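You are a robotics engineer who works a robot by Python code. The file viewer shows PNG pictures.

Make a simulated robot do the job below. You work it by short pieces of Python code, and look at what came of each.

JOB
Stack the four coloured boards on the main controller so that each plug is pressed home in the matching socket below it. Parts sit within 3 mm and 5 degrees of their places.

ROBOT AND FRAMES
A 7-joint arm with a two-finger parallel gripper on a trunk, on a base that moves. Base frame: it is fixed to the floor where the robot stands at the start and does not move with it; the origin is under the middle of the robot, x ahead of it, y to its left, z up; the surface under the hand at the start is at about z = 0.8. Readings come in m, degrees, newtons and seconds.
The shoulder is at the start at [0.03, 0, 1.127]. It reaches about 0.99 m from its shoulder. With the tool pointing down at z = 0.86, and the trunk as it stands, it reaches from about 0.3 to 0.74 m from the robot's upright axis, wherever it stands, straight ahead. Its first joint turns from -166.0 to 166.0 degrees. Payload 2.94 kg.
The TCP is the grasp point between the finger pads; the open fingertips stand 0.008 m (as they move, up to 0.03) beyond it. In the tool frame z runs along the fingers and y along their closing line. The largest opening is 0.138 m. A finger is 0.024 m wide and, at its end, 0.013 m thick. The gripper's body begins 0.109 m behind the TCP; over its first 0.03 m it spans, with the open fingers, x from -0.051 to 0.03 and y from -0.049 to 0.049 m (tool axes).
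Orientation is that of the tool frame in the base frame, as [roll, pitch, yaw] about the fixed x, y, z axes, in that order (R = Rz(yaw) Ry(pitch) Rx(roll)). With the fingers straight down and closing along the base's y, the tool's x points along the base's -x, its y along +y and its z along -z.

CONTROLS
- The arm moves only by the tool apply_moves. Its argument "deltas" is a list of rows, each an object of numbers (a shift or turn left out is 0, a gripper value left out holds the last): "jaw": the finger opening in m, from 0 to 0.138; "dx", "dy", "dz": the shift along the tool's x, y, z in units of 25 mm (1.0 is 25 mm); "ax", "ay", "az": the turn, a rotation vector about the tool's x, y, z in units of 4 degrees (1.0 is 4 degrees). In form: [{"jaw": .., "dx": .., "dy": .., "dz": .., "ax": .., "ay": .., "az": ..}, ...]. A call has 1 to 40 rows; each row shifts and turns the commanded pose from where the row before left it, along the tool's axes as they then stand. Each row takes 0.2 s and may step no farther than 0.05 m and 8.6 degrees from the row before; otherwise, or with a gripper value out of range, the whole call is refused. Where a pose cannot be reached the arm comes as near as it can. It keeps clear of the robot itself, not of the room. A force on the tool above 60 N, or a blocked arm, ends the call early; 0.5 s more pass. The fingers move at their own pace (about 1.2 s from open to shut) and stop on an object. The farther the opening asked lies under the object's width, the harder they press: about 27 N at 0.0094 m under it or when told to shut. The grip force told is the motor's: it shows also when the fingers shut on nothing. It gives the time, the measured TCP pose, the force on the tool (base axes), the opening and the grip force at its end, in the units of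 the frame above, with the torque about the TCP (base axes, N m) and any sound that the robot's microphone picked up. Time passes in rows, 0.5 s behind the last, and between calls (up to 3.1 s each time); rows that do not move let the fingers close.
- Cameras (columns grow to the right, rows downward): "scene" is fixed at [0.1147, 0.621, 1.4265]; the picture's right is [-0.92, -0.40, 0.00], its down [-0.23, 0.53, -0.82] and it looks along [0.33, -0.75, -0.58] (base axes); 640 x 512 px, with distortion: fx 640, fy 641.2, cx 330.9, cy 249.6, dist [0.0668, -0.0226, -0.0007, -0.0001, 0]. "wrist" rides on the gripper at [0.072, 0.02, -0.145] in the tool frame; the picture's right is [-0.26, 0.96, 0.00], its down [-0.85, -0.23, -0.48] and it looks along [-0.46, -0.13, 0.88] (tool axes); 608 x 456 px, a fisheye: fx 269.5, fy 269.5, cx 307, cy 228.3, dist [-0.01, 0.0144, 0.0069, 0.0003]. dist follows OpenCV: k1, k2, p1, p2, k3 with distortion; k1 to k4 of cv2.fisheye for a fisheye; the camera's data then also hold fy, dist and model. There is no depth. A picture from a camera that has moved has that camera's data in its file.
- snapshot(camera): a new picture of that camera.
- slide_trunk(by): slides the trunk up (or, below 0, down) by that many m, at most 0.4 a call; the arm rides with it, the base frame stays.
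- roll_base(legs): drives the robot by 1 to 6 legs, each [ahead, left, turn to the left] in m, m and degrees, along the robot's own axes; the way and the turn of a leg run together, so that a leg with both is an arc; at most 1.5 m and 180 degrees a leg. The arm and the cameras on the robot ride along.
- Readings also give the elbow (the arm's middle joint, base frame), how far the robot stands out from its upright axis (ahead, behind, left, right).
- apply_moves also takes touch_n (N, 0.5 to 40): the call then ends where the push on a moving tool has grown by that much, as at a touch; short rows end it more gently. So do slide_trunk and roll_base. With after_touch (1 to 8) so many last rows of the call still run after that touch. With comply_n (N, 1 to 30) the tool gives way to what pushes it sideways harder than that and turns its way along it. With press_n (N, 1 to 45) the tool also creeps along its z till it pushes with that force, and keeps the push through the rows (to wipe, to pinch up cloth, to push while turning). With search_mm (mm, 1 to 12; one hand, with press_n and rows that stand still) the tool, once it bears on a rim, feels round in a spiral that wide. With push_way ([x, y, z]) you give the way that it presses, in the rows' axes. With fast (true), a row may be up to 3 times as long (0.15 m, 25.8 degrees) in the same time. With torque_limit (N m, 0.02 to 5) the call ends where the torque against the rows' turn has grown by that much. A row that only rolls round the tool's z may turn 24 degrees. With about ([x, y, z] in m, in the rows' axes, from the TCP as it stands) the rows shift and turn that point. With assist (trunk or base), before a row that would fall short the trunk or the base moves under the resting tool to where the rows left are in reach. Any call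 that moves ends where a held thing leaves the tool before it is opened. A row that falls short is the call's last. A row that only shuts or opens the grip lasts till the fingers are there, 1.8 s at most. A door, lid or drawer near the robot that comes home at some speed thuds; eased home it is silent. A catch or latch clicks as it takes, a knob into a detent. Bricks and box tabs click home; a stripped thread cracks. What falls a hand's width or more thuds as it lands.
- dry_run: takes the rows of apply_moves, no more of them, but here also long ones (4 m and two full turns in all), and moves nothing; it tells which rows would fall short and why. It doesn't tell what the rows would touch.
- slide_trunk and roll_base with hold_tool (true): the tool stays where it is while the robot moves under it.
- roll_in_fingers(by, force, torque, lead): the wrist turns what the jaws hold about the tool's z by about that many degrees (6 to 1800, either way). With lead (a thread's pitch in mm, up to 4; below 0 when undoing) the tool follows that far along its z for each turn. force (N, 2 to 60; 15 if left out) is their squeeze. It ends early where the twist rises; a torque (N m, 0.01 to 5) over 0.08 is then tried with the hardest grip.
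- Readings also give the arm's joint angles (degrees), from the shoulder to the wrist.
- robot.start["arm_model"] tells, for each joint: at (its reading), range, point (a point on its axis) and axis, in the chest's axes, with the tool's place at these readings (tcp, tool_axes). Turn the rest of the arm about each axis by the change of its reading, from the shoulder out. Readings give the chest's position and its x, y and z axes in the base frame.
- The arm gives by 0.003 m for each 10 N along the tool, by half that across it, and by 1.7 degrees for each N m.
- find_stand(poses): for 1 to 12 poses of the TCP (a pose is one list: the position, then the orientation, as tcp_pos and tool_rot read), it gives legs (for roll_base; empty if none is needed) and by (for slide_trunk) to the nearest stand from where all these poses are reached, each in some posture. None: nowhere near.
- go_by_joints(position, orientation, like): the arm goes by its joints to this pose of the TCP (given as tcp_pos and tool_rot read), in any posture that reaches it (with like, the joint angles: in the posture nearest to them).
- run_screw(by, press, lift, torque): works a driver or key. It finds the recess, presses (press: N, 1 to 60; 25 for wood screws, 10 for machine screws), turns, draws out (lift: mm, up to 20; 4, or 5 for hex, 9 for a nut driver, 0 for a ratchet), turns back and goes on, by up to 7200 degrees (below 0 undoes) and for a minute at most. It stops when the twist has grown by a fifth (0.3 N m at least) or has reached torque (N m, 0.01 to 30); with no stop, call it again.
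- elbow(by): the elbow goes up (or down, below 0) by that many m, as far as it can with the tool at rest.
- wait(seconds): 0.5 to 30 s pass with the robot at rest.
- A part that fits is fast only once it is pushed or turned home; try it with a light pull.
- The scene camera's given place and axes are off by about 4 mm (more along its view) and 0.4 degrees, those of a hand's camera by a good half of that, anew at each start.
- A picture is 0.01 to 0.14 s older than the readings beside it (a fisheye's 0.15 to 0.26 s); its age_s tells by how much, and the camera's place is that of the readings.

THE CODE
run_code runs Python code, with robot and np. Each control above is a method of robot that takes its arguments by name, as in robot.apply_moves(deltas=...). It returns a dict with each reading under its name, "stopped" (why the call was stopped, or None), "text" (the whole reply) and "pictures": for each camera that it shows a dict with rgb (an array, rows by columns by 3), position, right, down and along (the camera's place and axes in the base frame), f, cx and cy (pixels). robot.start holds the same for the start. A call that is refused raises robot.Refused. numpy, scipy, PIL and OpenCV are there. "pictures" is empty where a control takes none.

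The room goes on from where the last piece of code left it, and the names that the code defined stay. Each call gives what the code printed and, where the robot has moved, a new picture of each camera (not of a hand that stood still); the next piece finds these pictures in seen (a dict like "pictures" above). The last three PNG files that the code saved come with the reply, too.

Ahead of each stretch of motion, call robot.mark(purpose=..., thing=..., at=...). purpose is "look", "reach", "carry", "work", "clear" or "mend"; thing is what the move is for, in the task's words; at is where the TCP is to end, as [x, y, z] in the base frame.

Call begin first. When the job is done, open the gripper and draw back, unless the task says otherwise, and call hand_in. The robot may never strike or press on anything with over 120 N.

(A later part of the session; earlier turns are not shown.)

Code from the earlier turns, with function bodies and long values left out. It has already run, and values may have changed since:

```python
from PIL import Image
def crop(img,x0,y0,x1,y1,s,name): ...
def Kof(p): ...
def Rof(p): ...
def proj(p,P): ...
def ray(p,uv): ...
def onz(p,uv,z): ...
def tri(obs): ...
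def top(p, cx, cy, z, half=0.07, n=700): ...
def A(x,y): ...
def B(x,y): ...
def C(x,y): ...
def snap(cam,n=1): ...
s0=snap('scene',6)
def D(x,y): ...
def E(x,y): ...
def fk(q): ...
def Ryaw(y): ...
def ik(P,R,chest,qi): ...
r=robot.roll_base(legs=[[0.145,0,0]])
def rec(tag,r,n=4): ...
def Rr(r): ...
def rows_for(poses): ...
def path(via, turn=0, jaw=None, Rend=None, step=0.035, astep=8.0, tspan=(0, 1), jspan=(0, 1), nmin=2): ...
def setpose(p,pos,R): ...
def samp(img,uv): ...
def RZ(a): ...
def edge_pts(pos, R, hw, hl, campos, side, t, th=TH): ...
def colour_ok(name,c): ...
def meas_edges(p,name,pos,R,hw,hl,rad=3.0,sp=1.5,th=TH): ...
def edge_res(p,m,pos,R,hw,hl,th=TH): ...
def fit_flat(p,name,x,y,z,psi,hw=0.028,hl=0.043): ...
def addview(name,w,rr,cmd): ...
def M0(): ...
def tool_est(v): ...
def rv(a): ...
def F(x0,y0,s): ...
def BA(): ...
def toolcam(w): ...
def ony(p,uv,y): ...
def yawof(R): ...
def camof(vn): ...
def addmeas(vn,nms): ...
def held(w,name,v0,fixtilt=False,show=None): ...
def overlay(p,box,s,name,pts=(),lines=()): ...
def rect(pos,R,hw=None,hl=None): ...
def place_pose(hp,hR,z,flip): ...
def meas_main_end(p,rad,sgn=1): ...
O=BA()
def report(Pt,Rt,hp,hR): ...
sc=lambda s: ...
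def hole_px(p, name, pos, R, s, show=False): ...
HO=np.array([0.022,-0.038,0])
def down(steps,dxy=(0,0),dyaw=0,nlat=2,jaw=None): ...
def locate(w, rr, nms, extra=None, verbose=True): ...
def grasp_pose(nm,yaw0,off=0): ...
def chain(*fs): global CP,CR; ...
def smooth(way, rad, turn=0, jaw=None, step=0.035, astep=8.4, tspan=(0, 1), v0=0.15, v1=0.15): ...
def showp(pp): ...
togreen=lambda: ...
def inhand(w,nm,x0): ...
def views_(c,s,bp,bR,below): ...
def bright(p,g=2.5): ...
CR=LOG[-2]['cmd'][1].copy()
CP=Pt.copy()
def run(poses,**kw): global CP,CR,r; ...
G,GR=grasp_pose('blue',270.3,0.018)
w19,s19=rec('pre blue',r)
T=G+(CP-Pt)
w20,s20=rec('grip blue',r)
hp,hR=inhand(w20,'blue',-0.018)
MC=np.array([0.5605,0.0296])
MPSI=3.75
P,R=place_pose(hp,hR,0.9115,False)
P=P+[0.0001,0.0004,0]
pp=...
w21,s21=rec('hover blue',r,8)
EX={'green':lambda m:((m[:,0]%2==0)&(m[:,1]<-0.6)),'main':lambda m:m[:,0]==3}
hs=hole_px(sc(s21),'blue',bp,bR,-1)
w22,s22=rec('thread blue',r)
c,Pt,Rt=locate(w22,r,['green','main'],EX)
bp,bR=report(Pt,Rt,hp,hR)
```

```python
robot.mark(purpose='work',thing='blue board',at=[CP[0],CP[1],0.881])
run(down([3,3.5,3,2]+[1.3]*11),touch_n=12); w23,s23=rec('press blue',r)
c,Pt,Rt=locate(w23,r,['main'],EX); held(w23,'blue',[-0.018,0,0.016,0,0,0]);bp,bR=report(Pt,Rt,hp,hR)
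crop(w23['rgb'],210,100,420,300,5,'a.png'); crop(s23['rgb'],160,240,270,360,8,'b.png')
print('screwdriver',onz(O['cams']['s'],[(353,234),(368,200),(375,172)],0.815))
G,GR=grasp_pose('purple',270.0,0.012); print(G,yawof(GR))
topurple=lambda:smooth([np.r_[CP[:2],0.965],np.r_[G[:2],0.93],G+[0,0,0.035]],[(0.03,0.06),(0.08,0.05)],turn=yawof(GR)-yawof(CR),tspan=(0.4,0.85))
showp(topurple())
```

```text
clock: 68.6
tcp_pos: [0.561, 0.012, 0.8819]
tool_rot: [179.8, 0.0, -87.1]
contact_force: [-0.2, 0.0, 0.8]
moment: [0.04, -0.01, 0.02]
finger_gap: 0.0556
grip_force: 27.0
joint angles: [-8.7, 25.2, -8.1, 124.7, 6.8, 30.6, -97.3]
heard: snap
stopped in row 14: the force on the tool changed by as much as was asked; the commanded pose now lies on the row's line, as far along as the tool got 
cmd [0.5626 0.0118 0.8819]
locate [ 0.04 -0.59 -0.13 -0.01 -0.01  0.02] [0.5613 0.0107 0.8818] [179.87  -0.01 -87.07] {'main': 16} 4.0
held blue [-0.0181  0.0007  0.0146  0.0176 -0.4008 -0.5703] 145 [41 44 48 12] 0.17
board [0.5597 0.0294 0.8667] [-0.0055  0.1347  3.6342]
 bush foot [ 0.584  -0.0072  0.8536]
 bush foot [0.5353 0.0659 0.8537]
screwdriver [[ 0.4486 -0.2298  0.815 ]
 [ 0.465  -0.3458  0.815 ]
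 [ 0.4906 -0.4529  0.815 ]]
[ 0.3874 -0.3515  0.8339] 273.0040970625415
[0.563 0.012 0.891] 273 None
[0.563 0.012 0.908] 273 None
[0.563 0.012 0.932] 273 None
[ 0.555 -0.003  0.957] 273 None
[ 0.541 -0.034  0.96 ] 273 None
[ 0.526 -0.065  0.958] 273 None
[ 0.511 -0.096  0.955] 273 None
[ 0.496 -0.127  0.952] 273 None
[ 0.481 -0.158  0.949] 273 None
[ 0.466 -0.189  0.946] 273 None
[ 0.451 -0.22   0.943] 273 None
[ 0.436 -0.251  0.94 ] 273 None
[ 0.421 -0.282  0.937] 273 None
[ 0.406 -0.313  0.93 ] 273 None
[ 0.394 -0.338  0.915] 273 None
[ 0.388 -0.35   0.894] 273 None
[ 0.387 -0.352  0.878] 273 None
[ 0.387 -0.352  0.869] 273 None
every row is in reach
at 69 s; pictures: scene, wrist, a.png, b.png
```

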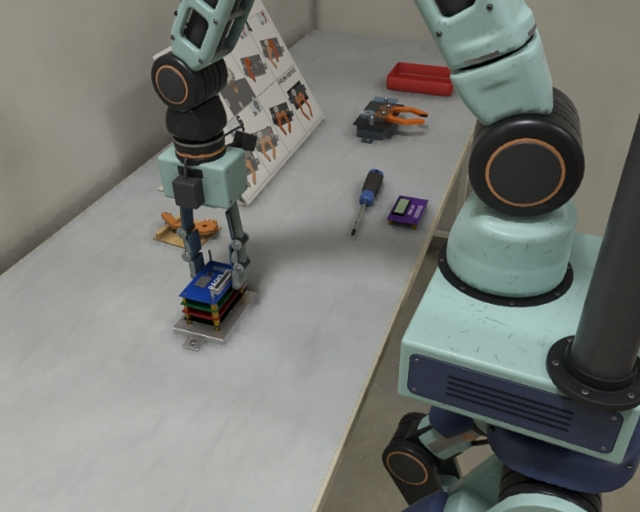

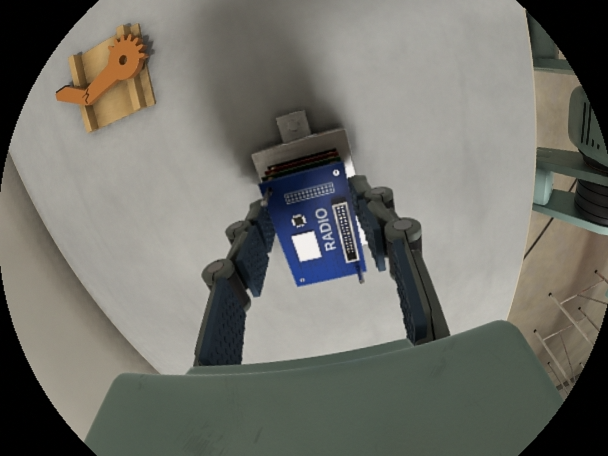

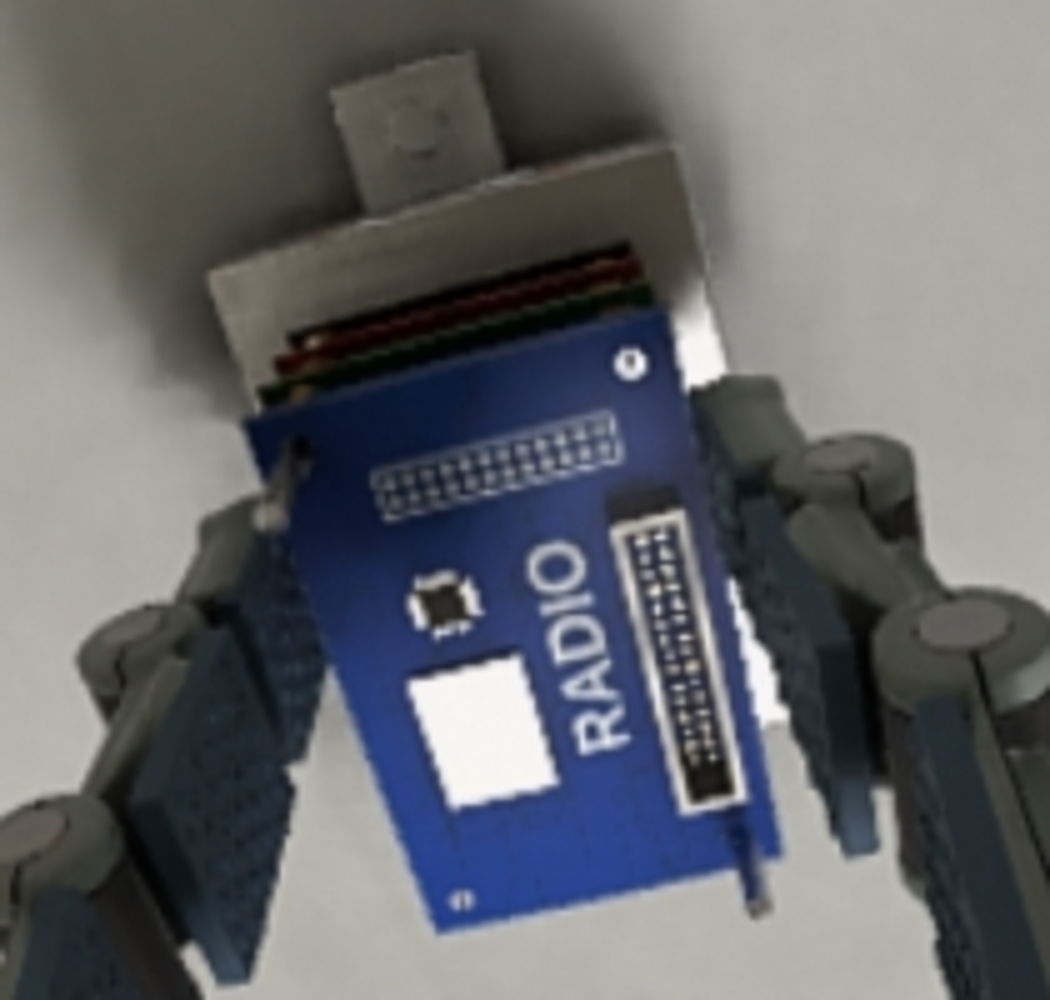

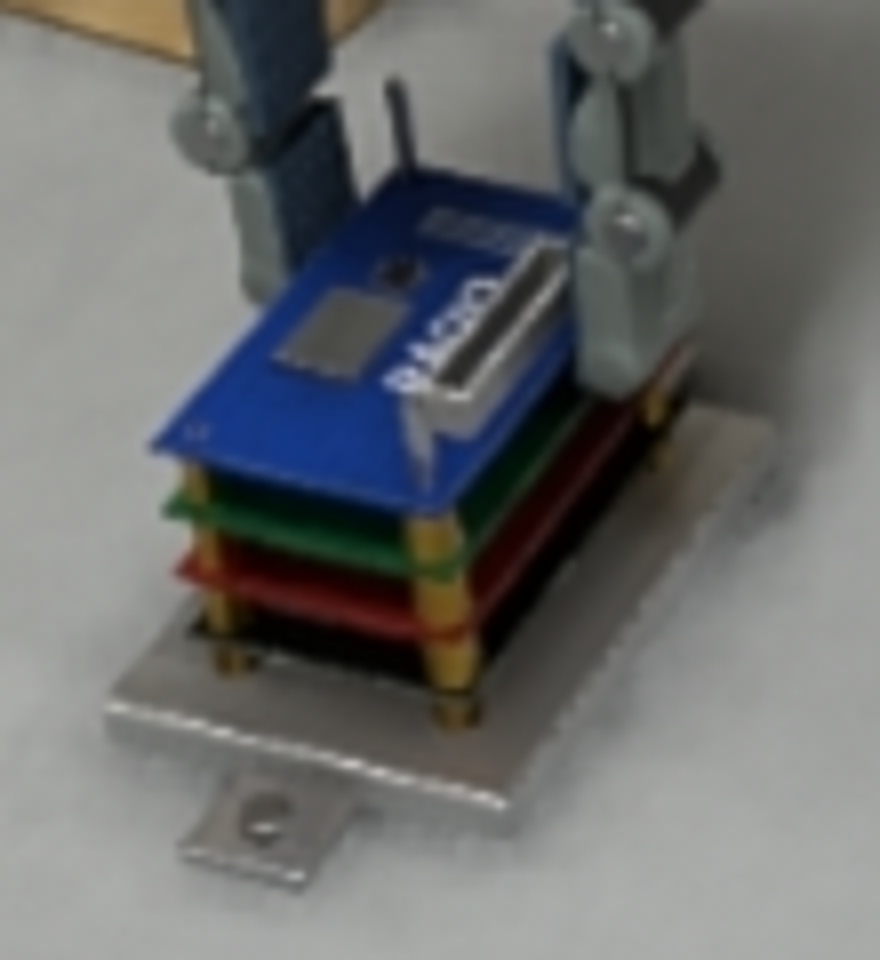

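```python
CP[2]=0.8815
run(down([-0.7,-0.8,0,0,0]))
assert r['mean force'][2]<-1.8
G,GR=grasp_pose('purple',270.0,0.008)
robot.mark(purpose='clear',thing='blue board',at=[CP[0],CP[1],0.945])
run(down([1.2,0],jaw=0.072))
assert r['finger_gap']>0.068
pp=topurple()
robot.mark(purpose='reach',thing='purple board',at=G.tolist())
run(pp+[pp[-1]]); w24,s24=rec('pre purple',r)
c,Pt,Rt=locate(w24,r,['purple'])
h=held(w24,'purple',np.r_[(O['b']['purple'][0]-Pt)@Rt,0,0,0],True)
crop(w24['rgb'],190,85,420,305,5,'a.png'); crop(s24['rgb'],160,235,270,360,8,'b.png')
```

```text
clock: 69.7
tcp_pos: [0.561, 0.0121, 0.8819]
tool_rot: [179.8, 0.0, -87.1]
contact_force: [0.0, -0.3, -3.1]
mean force: [0.01, 0.18, -2.82]
moment: [0.0, -0.03, 0.04]
finger_gap: 0.0556
grip_force: 27.3
joint angles: [-8.8, 25.2, -8.2, 124.7, 6.8, 30.5, -97.2] 
cmd [0.5626 0.0118 0.883 ]
clock: 70.3
tcp_pos: [0.5613, 0.012, 0.8822]
tool_rot: [179.8, 0.0, -87.1]
contact_force: [-0.4, 0.0, 0.0]
moment: [-0.04, 0.01, -0.03]
finger_gap: 0.0726
grip_force: 0.0
joint angles: [-8.8, 25.2, -8.2, 124.7, 6.7, 30.5, -97.2] 
cmd [0.5626 0.0118 0.8818]
clock: 74.2
tcp_pos: [0.3852, -0.3474, 0.8688]
tool_rot: [179.7, 0.0, -87.1]
contact_force: [-0.8, -1.1, 0.3]
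moment: [0.01, 0.0, -0.02]
finger_gap: 0.0726
grip_force: 0.0
joint angles: [48.1, 29.1, -12.2, 121.3, 11.3, 30.8, -161.3] 
cmd [ 0.3872 -0.3475  0.8689]
locate [ 1.83 -0.83  0.35 -0.01 -0.04 -0.04] [ 0.3871 -0.3479  0.8695] [179.82  -0.02 -87.08] {'purple': 223} 11.6
held purple [-0.0087  0.0003  0.0521  0.     -0.     -0.6381] 223 [66 42 67 48] 0.12
at 74 s; pictures: scene, wrist, a.png, b.png
```

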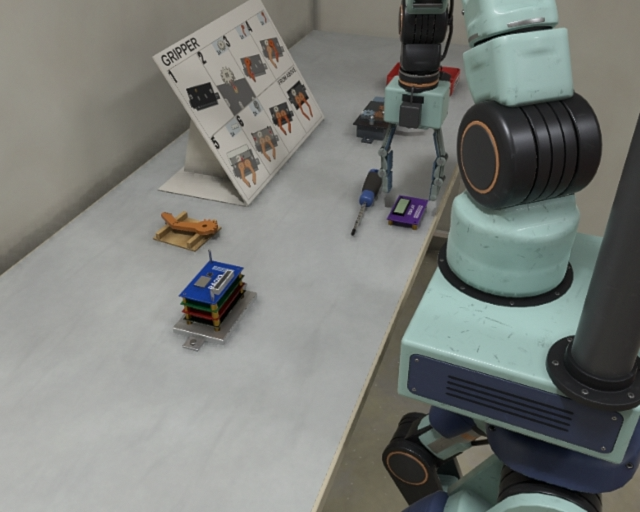

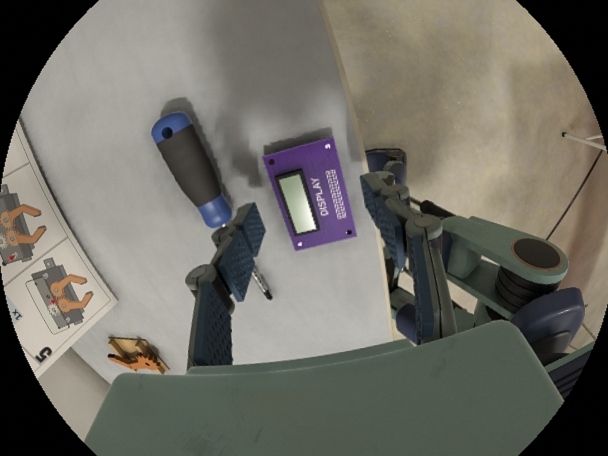

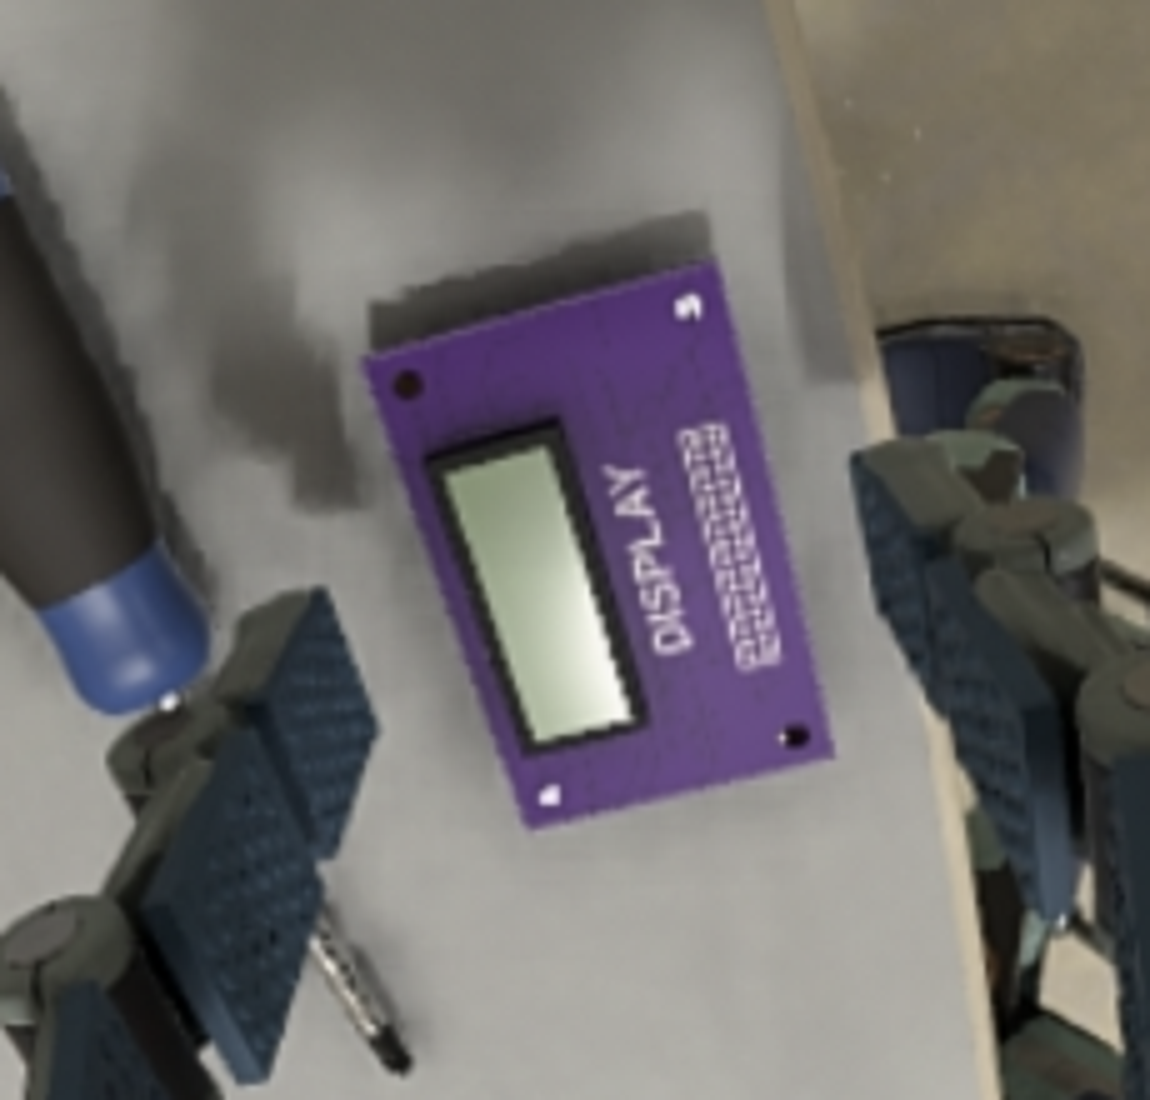

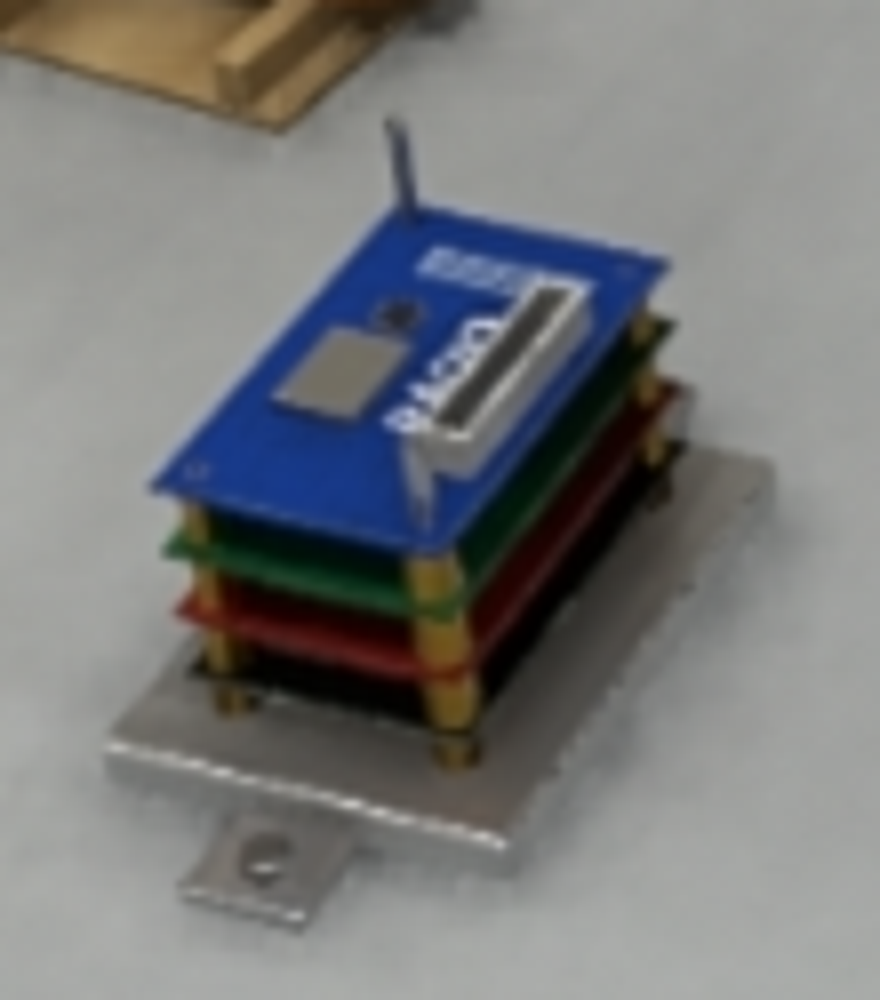

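```python
T=G+(CP-Pt)+[0,0,-0.0003]
run(path([T+[0,0,0.015],T],turn=0.3,step=0.014))
assert not r['stopped'] and abs(r['contact_force'][2])<2
run([(CP,CR,0.044),(CP,CR,None)])
assert 0.054<r['finger_gap']<0.057
w25,s25=rec('grip purple',r)
hp,hR=inhand(w25,'purple',-0.008); print(hp)
assert np.linalg.norm(hp-[-0.008,0.0005,0.0157])<0.002
P,R=place_pose(hp,hR,0.9110,False); P=P+[0.0004,0.0008,0]; print(P,yawof(R))
assert abs(yawof(R)-273.7)<1.5
pp=smooth([np.r_[CP[:2],0.93],np.r_[P[:2],0.955],P],[(0.06,0.08),(0.06,0.024)],turn=yawof(R)+0.08-yawof(CR),tspan=(0.2,0.85),step=0.032)
assert 'every row' in robot.dry_run(deltas=rows_for(pp))['text']
robot.mark(purpose='carry',thing='purple board',at=[P[0],P[1],0.895])
run(pp+[pp[-1]]); w26,s26=rec('hover purple',r,8)
O['b']['blue']=(np.r_[0.5606,0.0296,0.8655],3.7)
EX={'blue':lambda m:((m[:,0]%2==0)&(m[:,1]<-0.7)),'main':lambda m:m[:,0]==3}
c,Pt,Rt=locate(w26,r,['blue','main'],EX)
inhand(w26,'purple',-0.008); bp,bR=report(Pt,Rt,hp,hR)
hs=hole_px(sc(s26),'purple',bp,bR,-1); print('scene hole',onz(sc(s26),[hs[0]],bp[2]),bp-bR@HO)
views_(bright(c,1.4),s26,bp,bR,0.8655)
```

```text
clock: 75.3
tcp_pos: [0.3872, -0.3469, 0.8339]
tool_rot: [179.6, -0.1, -86.5]
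contact_force: [0.6, 0.1, -0.1]
moment: [0.01, 0.05, 0.01]
finger_gap: 0.0726
grip_force: 0.1
joint angles: [53.0, 33.7, -6.2, 121.1, 7.5, 25.6, -158.2] 
cmd [ 0.3873 -0.3472  0.8329]
clock: 76.2
tcp_pos: [0.3869, -0.3472, 0.8337]
tool_rot: [179.7, -0.1, -86.5]
contact_force: [0.9, -0.1, 1.6]
mean force: [-0.06, -0.11, 0.47]
moment: [0.01, -0.03, 0.02]
finger_gap: 0.0556
grip_force: 26.5
joint angles: [53.1, 33.7, -6.1, 121.2, 7.5, 25.5, -158.4] 
cmd [ 0.3873 -0.3472  0.8329]
held purple [-0.0078  0.0006  0.0153  0.2499  0.5222 -0.048 ] 211 [54 48 51 58] 0.14
held purple [-0.008   0.0005  0.0158  0.      0.0001 -0.1326] 211 [54 48 51 58] 0.16
by holes [-0.0081  0.0005  0.0163 -0.1781]
[-0.008   0.0005  0.0161]
[0.5619 0.0224 0.9271] 273.5946898707556
clock: 80.4
tcp_pos: [0.5607, 0.0226, 0.927]
tool_rot: [-179.9, 0.0, -86.1]
contact_force: [-0.3, 0.3, -0.4]
moment: [0.01, 0.0, 0.01]
finger_gap: 0.0556
grip_force: 26.7
joint angles: [6.5, 19.1, 10.9, 124.1, -5.9, 37.2, -85.3] 
cmd [0.5619 0.0224 0.9271]
locate [ 0.01 -0.22 -0.03 -0.01 -0.    0.  ] [0.5604 0.0215 0.9267] [-179.92   -0.06  -86.1 ] {'main': 39} 1.3
held purple [-0.0076  0.0005  0.0155  0.1098 -0.0627 -0.1689] 146 [41 48 42 15] 0.16
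held purple [-0.0076  0.0005  0.0154  0.      0.     -0.1542] 148 [41 48 44 15] 0.17
by holes [-0.0074  0.0003  0.0152 -0.3451]
board [0.5594 0.0295 0.9106] [-0.059  -0.0805  4.0547]
 bush foot [ 0.584  -0.0069  0.8977]
 bush foot [0.5348 0.0658 0.8975]
scene hole [[0.5345 0.0663 0.9106]] [0.5347 0.0658 0.9105]
at 80 s; pictures: scene, wrist, a.png, b.png
```

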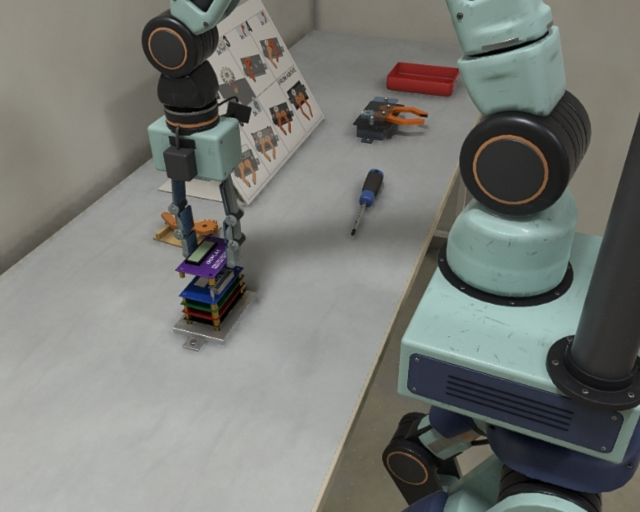

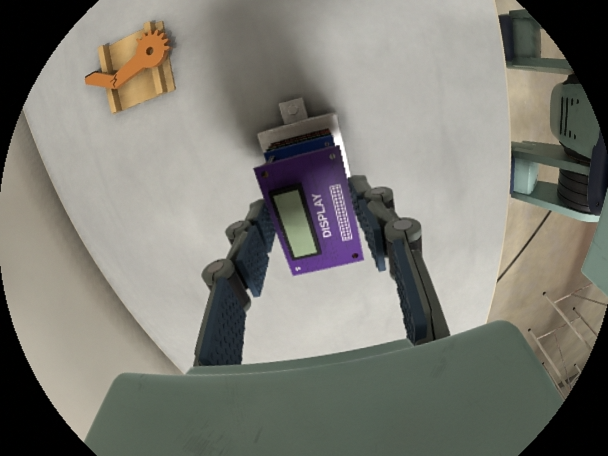

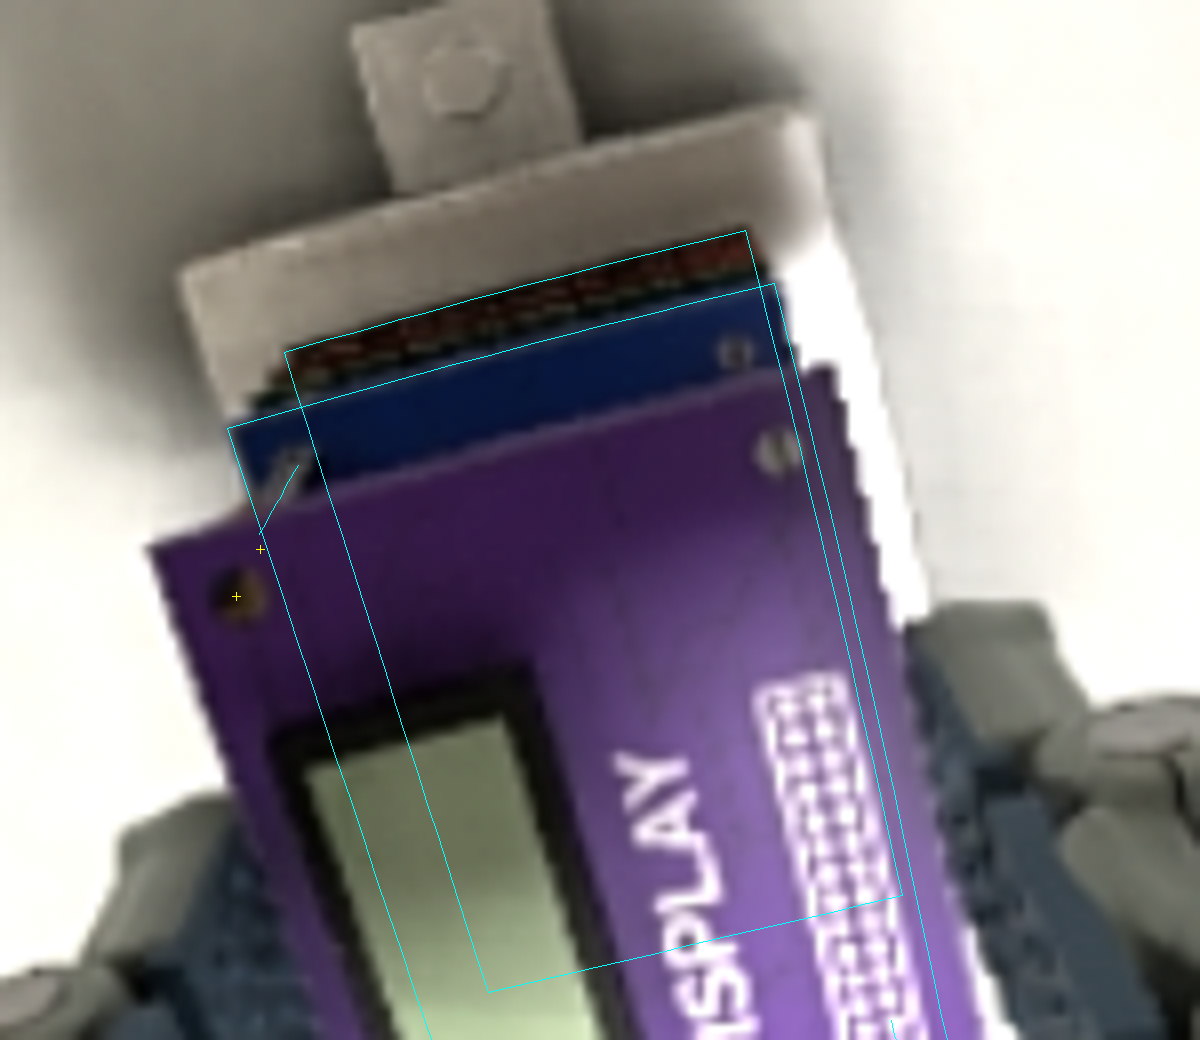

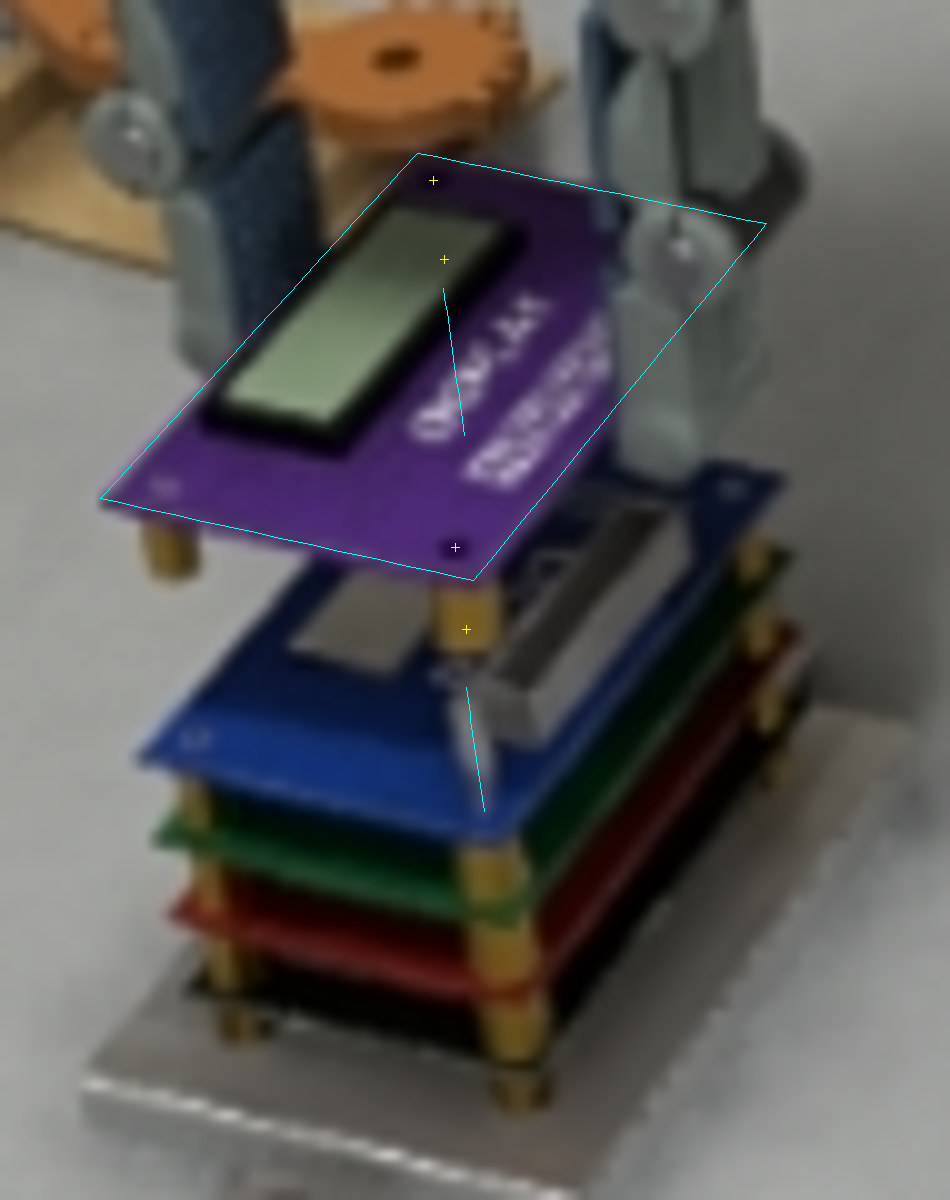

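```python
run(down([1.5,1.5,1.5,1.5]+[1]*9+[2,2.5,2,0,0],(0.0011,0.00025),dyaw=-0.38),touch_n=4.5); w27,s27=rec('thread purple',r)
c,Pt,Rt=locate(w27,r,['main'],EX); held(w27,'purple',[-0.008,0,0.016,0,0,0]);bp,bR=report(Pt,Rt,hp,hR)
crop(w27['rgb'],210,90,420,290,5,'a.png'); crop(s27['rgb'],160,225,270,355,8,'b.png')
```

```text
clock: 84.2
tcp_pos: [0.5617, 0.0223, 0.9057]
tool_rot: [179.9, 0.0, -86.4]
contact_force: [-2.1, -1.2, 0.3]
mean force: [-2.3, -0.87, -0.13]
moment: [-0.04, 0.09, 0.1]
finger_gap: 0.0556
grip_force: 26.7
joint angles: [5.8, 22.1, 10.3, 124.2, -7.0, 34.3, -83.9] 
cmd [0.563  0.0227 0.9056]
locate [ 0.01 -0.14 -0.02 -0.   -0.   -0.  ] [0.5618 0.022  0.9056] [179.9   -0.02 -86.47] {'main': 31} 1.4
held purple [-0.0078  0.0006  0.0151  0.199   0.6913 -0.0638] 129 [33 48 37 11] 0.26
board [0.5608 0.03   0.8895] [-0.0214  0.1002  3.6876]
 bush foot [ 0.5852 -0.0065  0.8765]
 bush foot [0.5364 0.0665 0.8766]
at 84 s; pictures: scene, wrist, a.png, b.png
```

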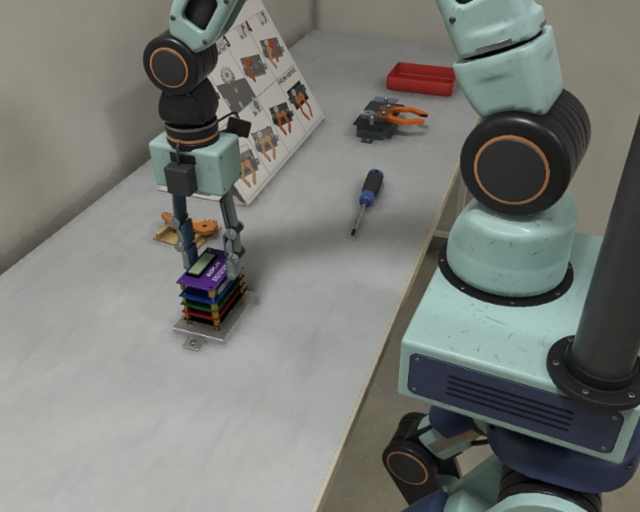

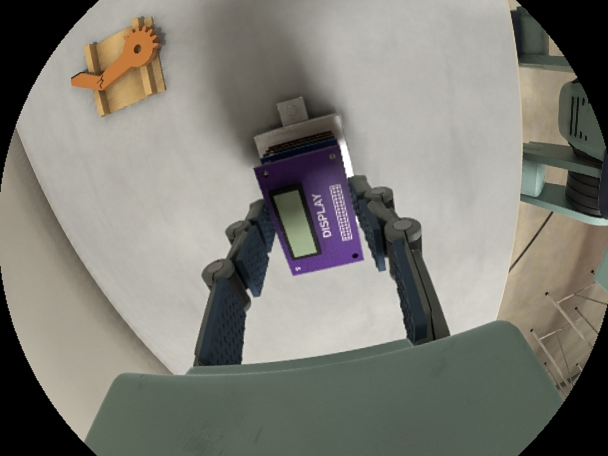

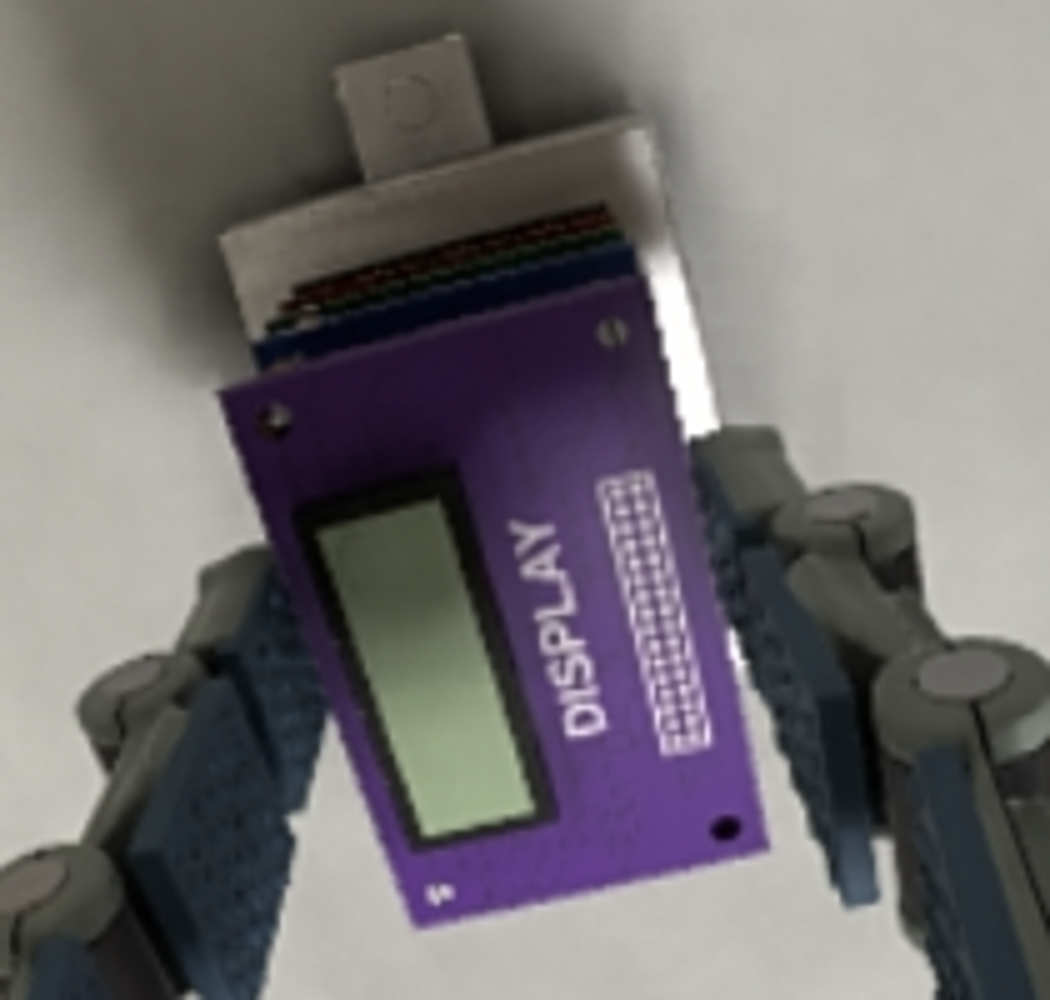

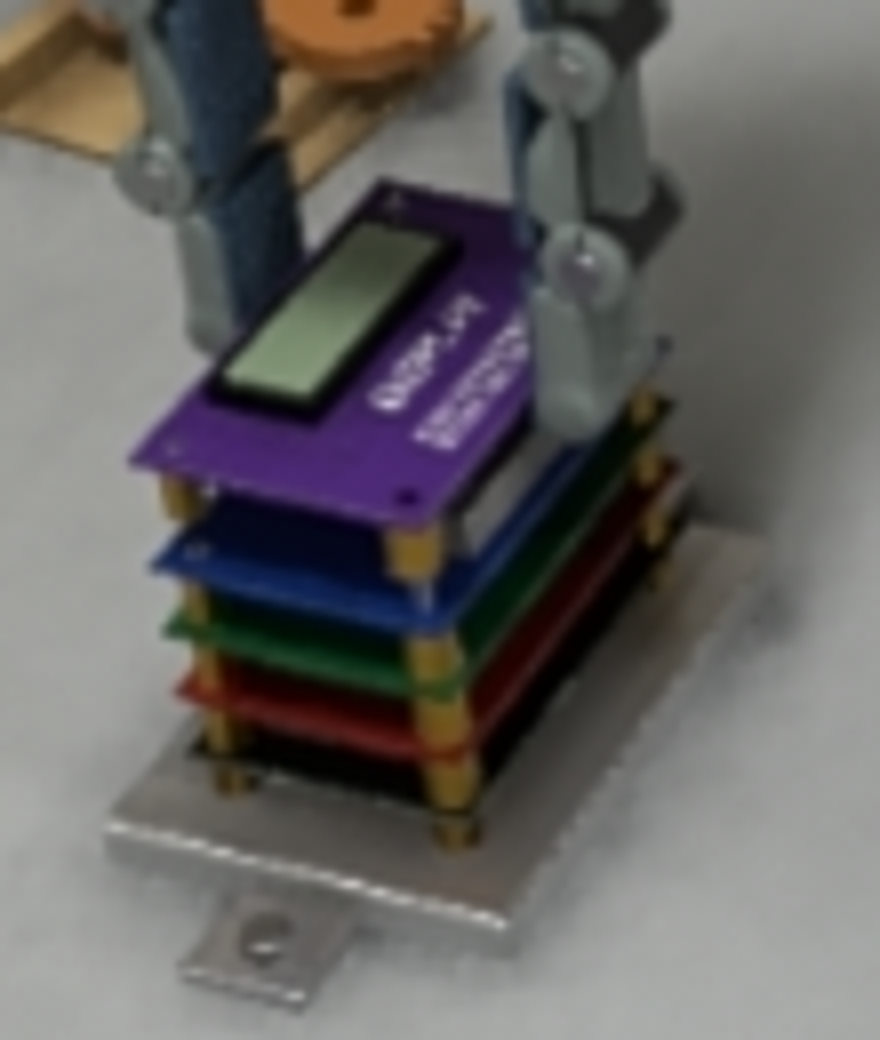

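```python
robot.mark(purpose='work',thing='purple board',at=[CP[0],CP[1],0.895])
run(down([1.5,1.5]+[1.3]*12,(-0.00045,-0.0002),dyaw=0.2),touch_n=14); w28,s28=rec('press purple',r)
c,Pt,Rt=locate(w28,r,['main'],EX); held(w28,'purple',[-0.008,0,0.016,0,0,0]);bp,bR=report(Pt,Rt,hp,hR)
crop(w28['rgb'],210,90,420,290,5,'a.png'); crop(s28['rgb'],160,225,270,355,8,'b.png')
```

```text
clock: 87.2
tcp_pos: [0.5607, 0.0213, 0.8965]
tool_rot: [179.7, 0.0, -86.6]
contact_force: [-0.4, -1.5, 0.6]
moment: [-0.03, 0.06, 0.0]
finger_gap: 0.0556
grip_force: 27.0
joint angles: [5.6, 23.4, 10.1, 124.3, -7.4, 33.1, -83.4]
heard: snap
stopped in row 12: the force on the tool changed by as much as was asked; the commanded pose now lies on the row's line, as far along as the tool got 
cmd [0.5625 0.0225 0.8965]
locate [ 0.   -0.07 -0.01 -0.    0.   -0.  ] [0.5612 0.0217 0.8963] [179.73  -0.06 -86.65] {'main': 24} 5.5
held purple [-0.0078  0.0006  0.0151  0.1991  0.6668 -0.0513] 122 [33 45 38  6] 0.21
board [0.5602 0.0297 0.8802] [-0.0602  0.2734  3.5089]
 bush foot [ 0.5845 -0.0069  0.8671]
 bush foot [0.5359 0.0662 0.8673]
at 87 s; pictures: scene, wrist, a.png, b.png
```

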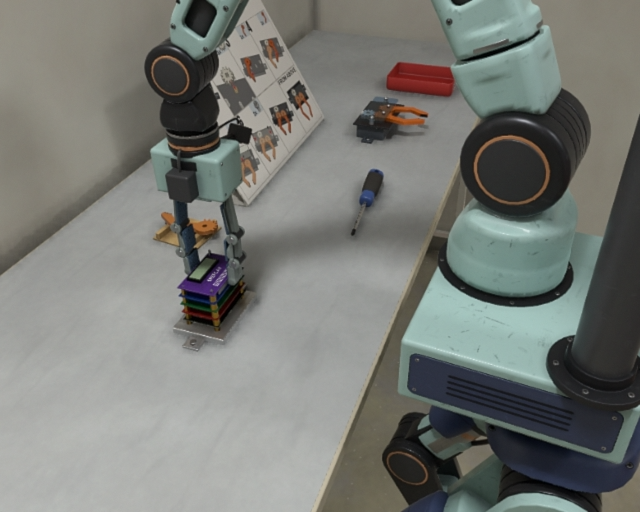

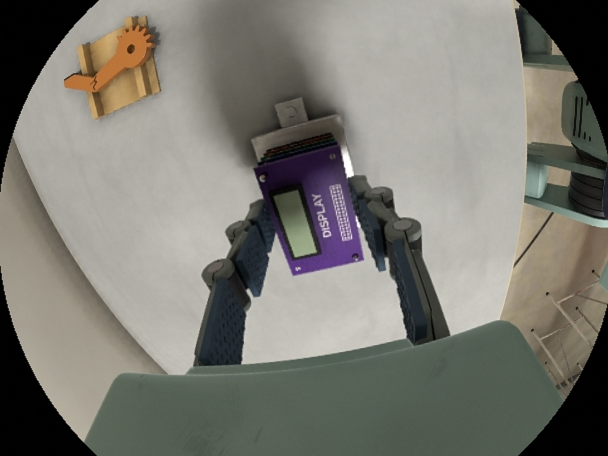

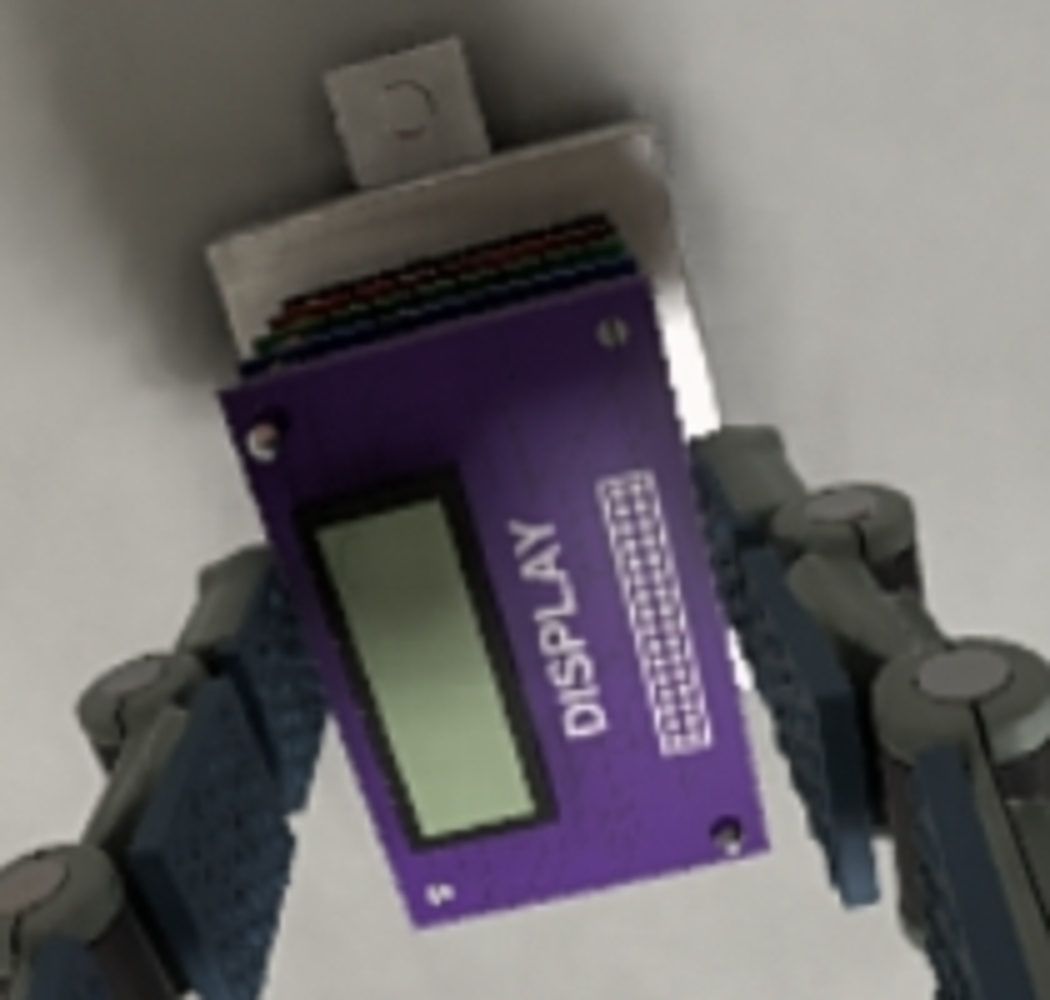

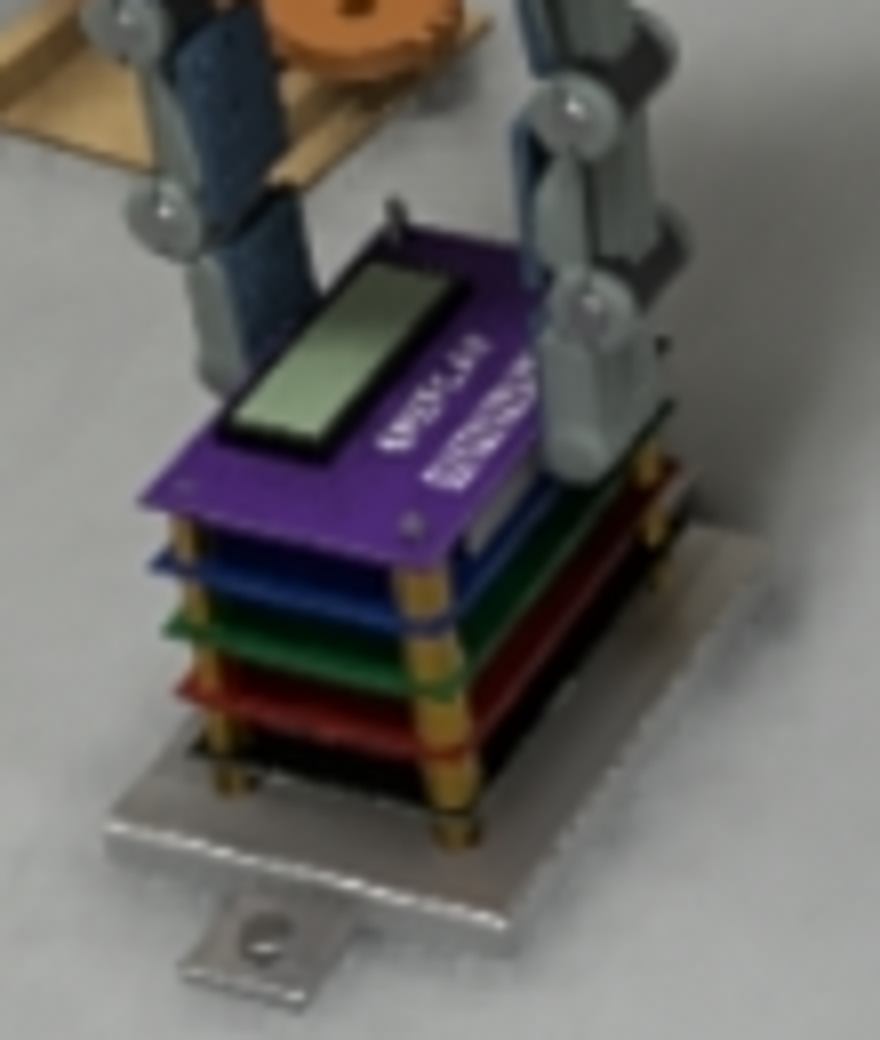

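```python
CP[2]=0.896
run(down([-0.7,-0.8,0,0,0]))
assert r['mean force'][2]<-1.8
robot.mark(purpose='clear',thing='purple board',at=[CP[0],CP[1]-0.02,1.03])
run(down([1.2,0],jaw=0.075))
assert r['finger_gap']>0.068
run(path([CP+[0,0,0.08],np.r_[CP[0],CP[1]-0.02,1.03]],jaw=0.10,step=0.03))
w29,s29=rec('end',r,8)
pl=[]
for k in range(5): pl+=[l for i,l in enumerate(rect(np.r_[MC,0.8243+0.0139*k],RZ(MPSI))) if i in(2,3) or k==4]
Image.fromarray(np.hstack([overlay(sc(s29),(160,235,270,360),8,None),overlay(sc(s29),(160,235,270,360),8,None,lines=pl)])).save('a.png')
crop(w29['rgb'],240,80,380,230,6,'b.png')
Image.fromarray(np.hstack([s0['rgb'],s29['rgb']])).save('c.png')
```

```text
clock: 88.2
tcp_pos: [0.5606, 0.0213, 0.8965]
tool_rot: [179.7, 0.0, -86.6]
contact_force: [-0.8, -0.3, -3.0]
mean force: [-0.73, -0.46, -2.78]
moment: [-0.02, 0.0, 0.01]
finger_gap: 0.0556
grip_force: 26.5
joint angles: [5.7, 23.3, 10.1, 124.5, -7.4, 32.9, -83.5] 
cmd [0.5625 0.0225 0.8975]
clock: 88.8
tcp_pos: [0.5609, 0.0213, 0.8967]
tool_rot: [179.8, 0.0, -86.6]
contact_force: [-0.3, -0.4, 0.2]
moment: [-0.02, 0.02, 0.0]
finger_gap: 0.0746
grip_force: 0.0
joint angles: [5.6, 23.3, 10.1, 124.4, -7.4, 33.0, -83.4] 
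cmd [0.5625 0.0225 0.8963]
clock: 90.3
tcp_pos: [0.5619, 0.0026, 1.0315]
tool_rot: [179.8, 0.0, -86.6]
contact_force: [0.4, 0.4, -0.5]
moment: [-0.02, 0.03, 0.01]
finger_gap: 0.1005
grip_force: 0.0
joint angles: [10.5, 8.3, 11.8, 117.3, -2.0, 54.6, -91.0] 
cmd [0.5625 0.0025 1.03  ]
at 90 s; pictures: scene, wrist, a.png, b.png, c.png
```

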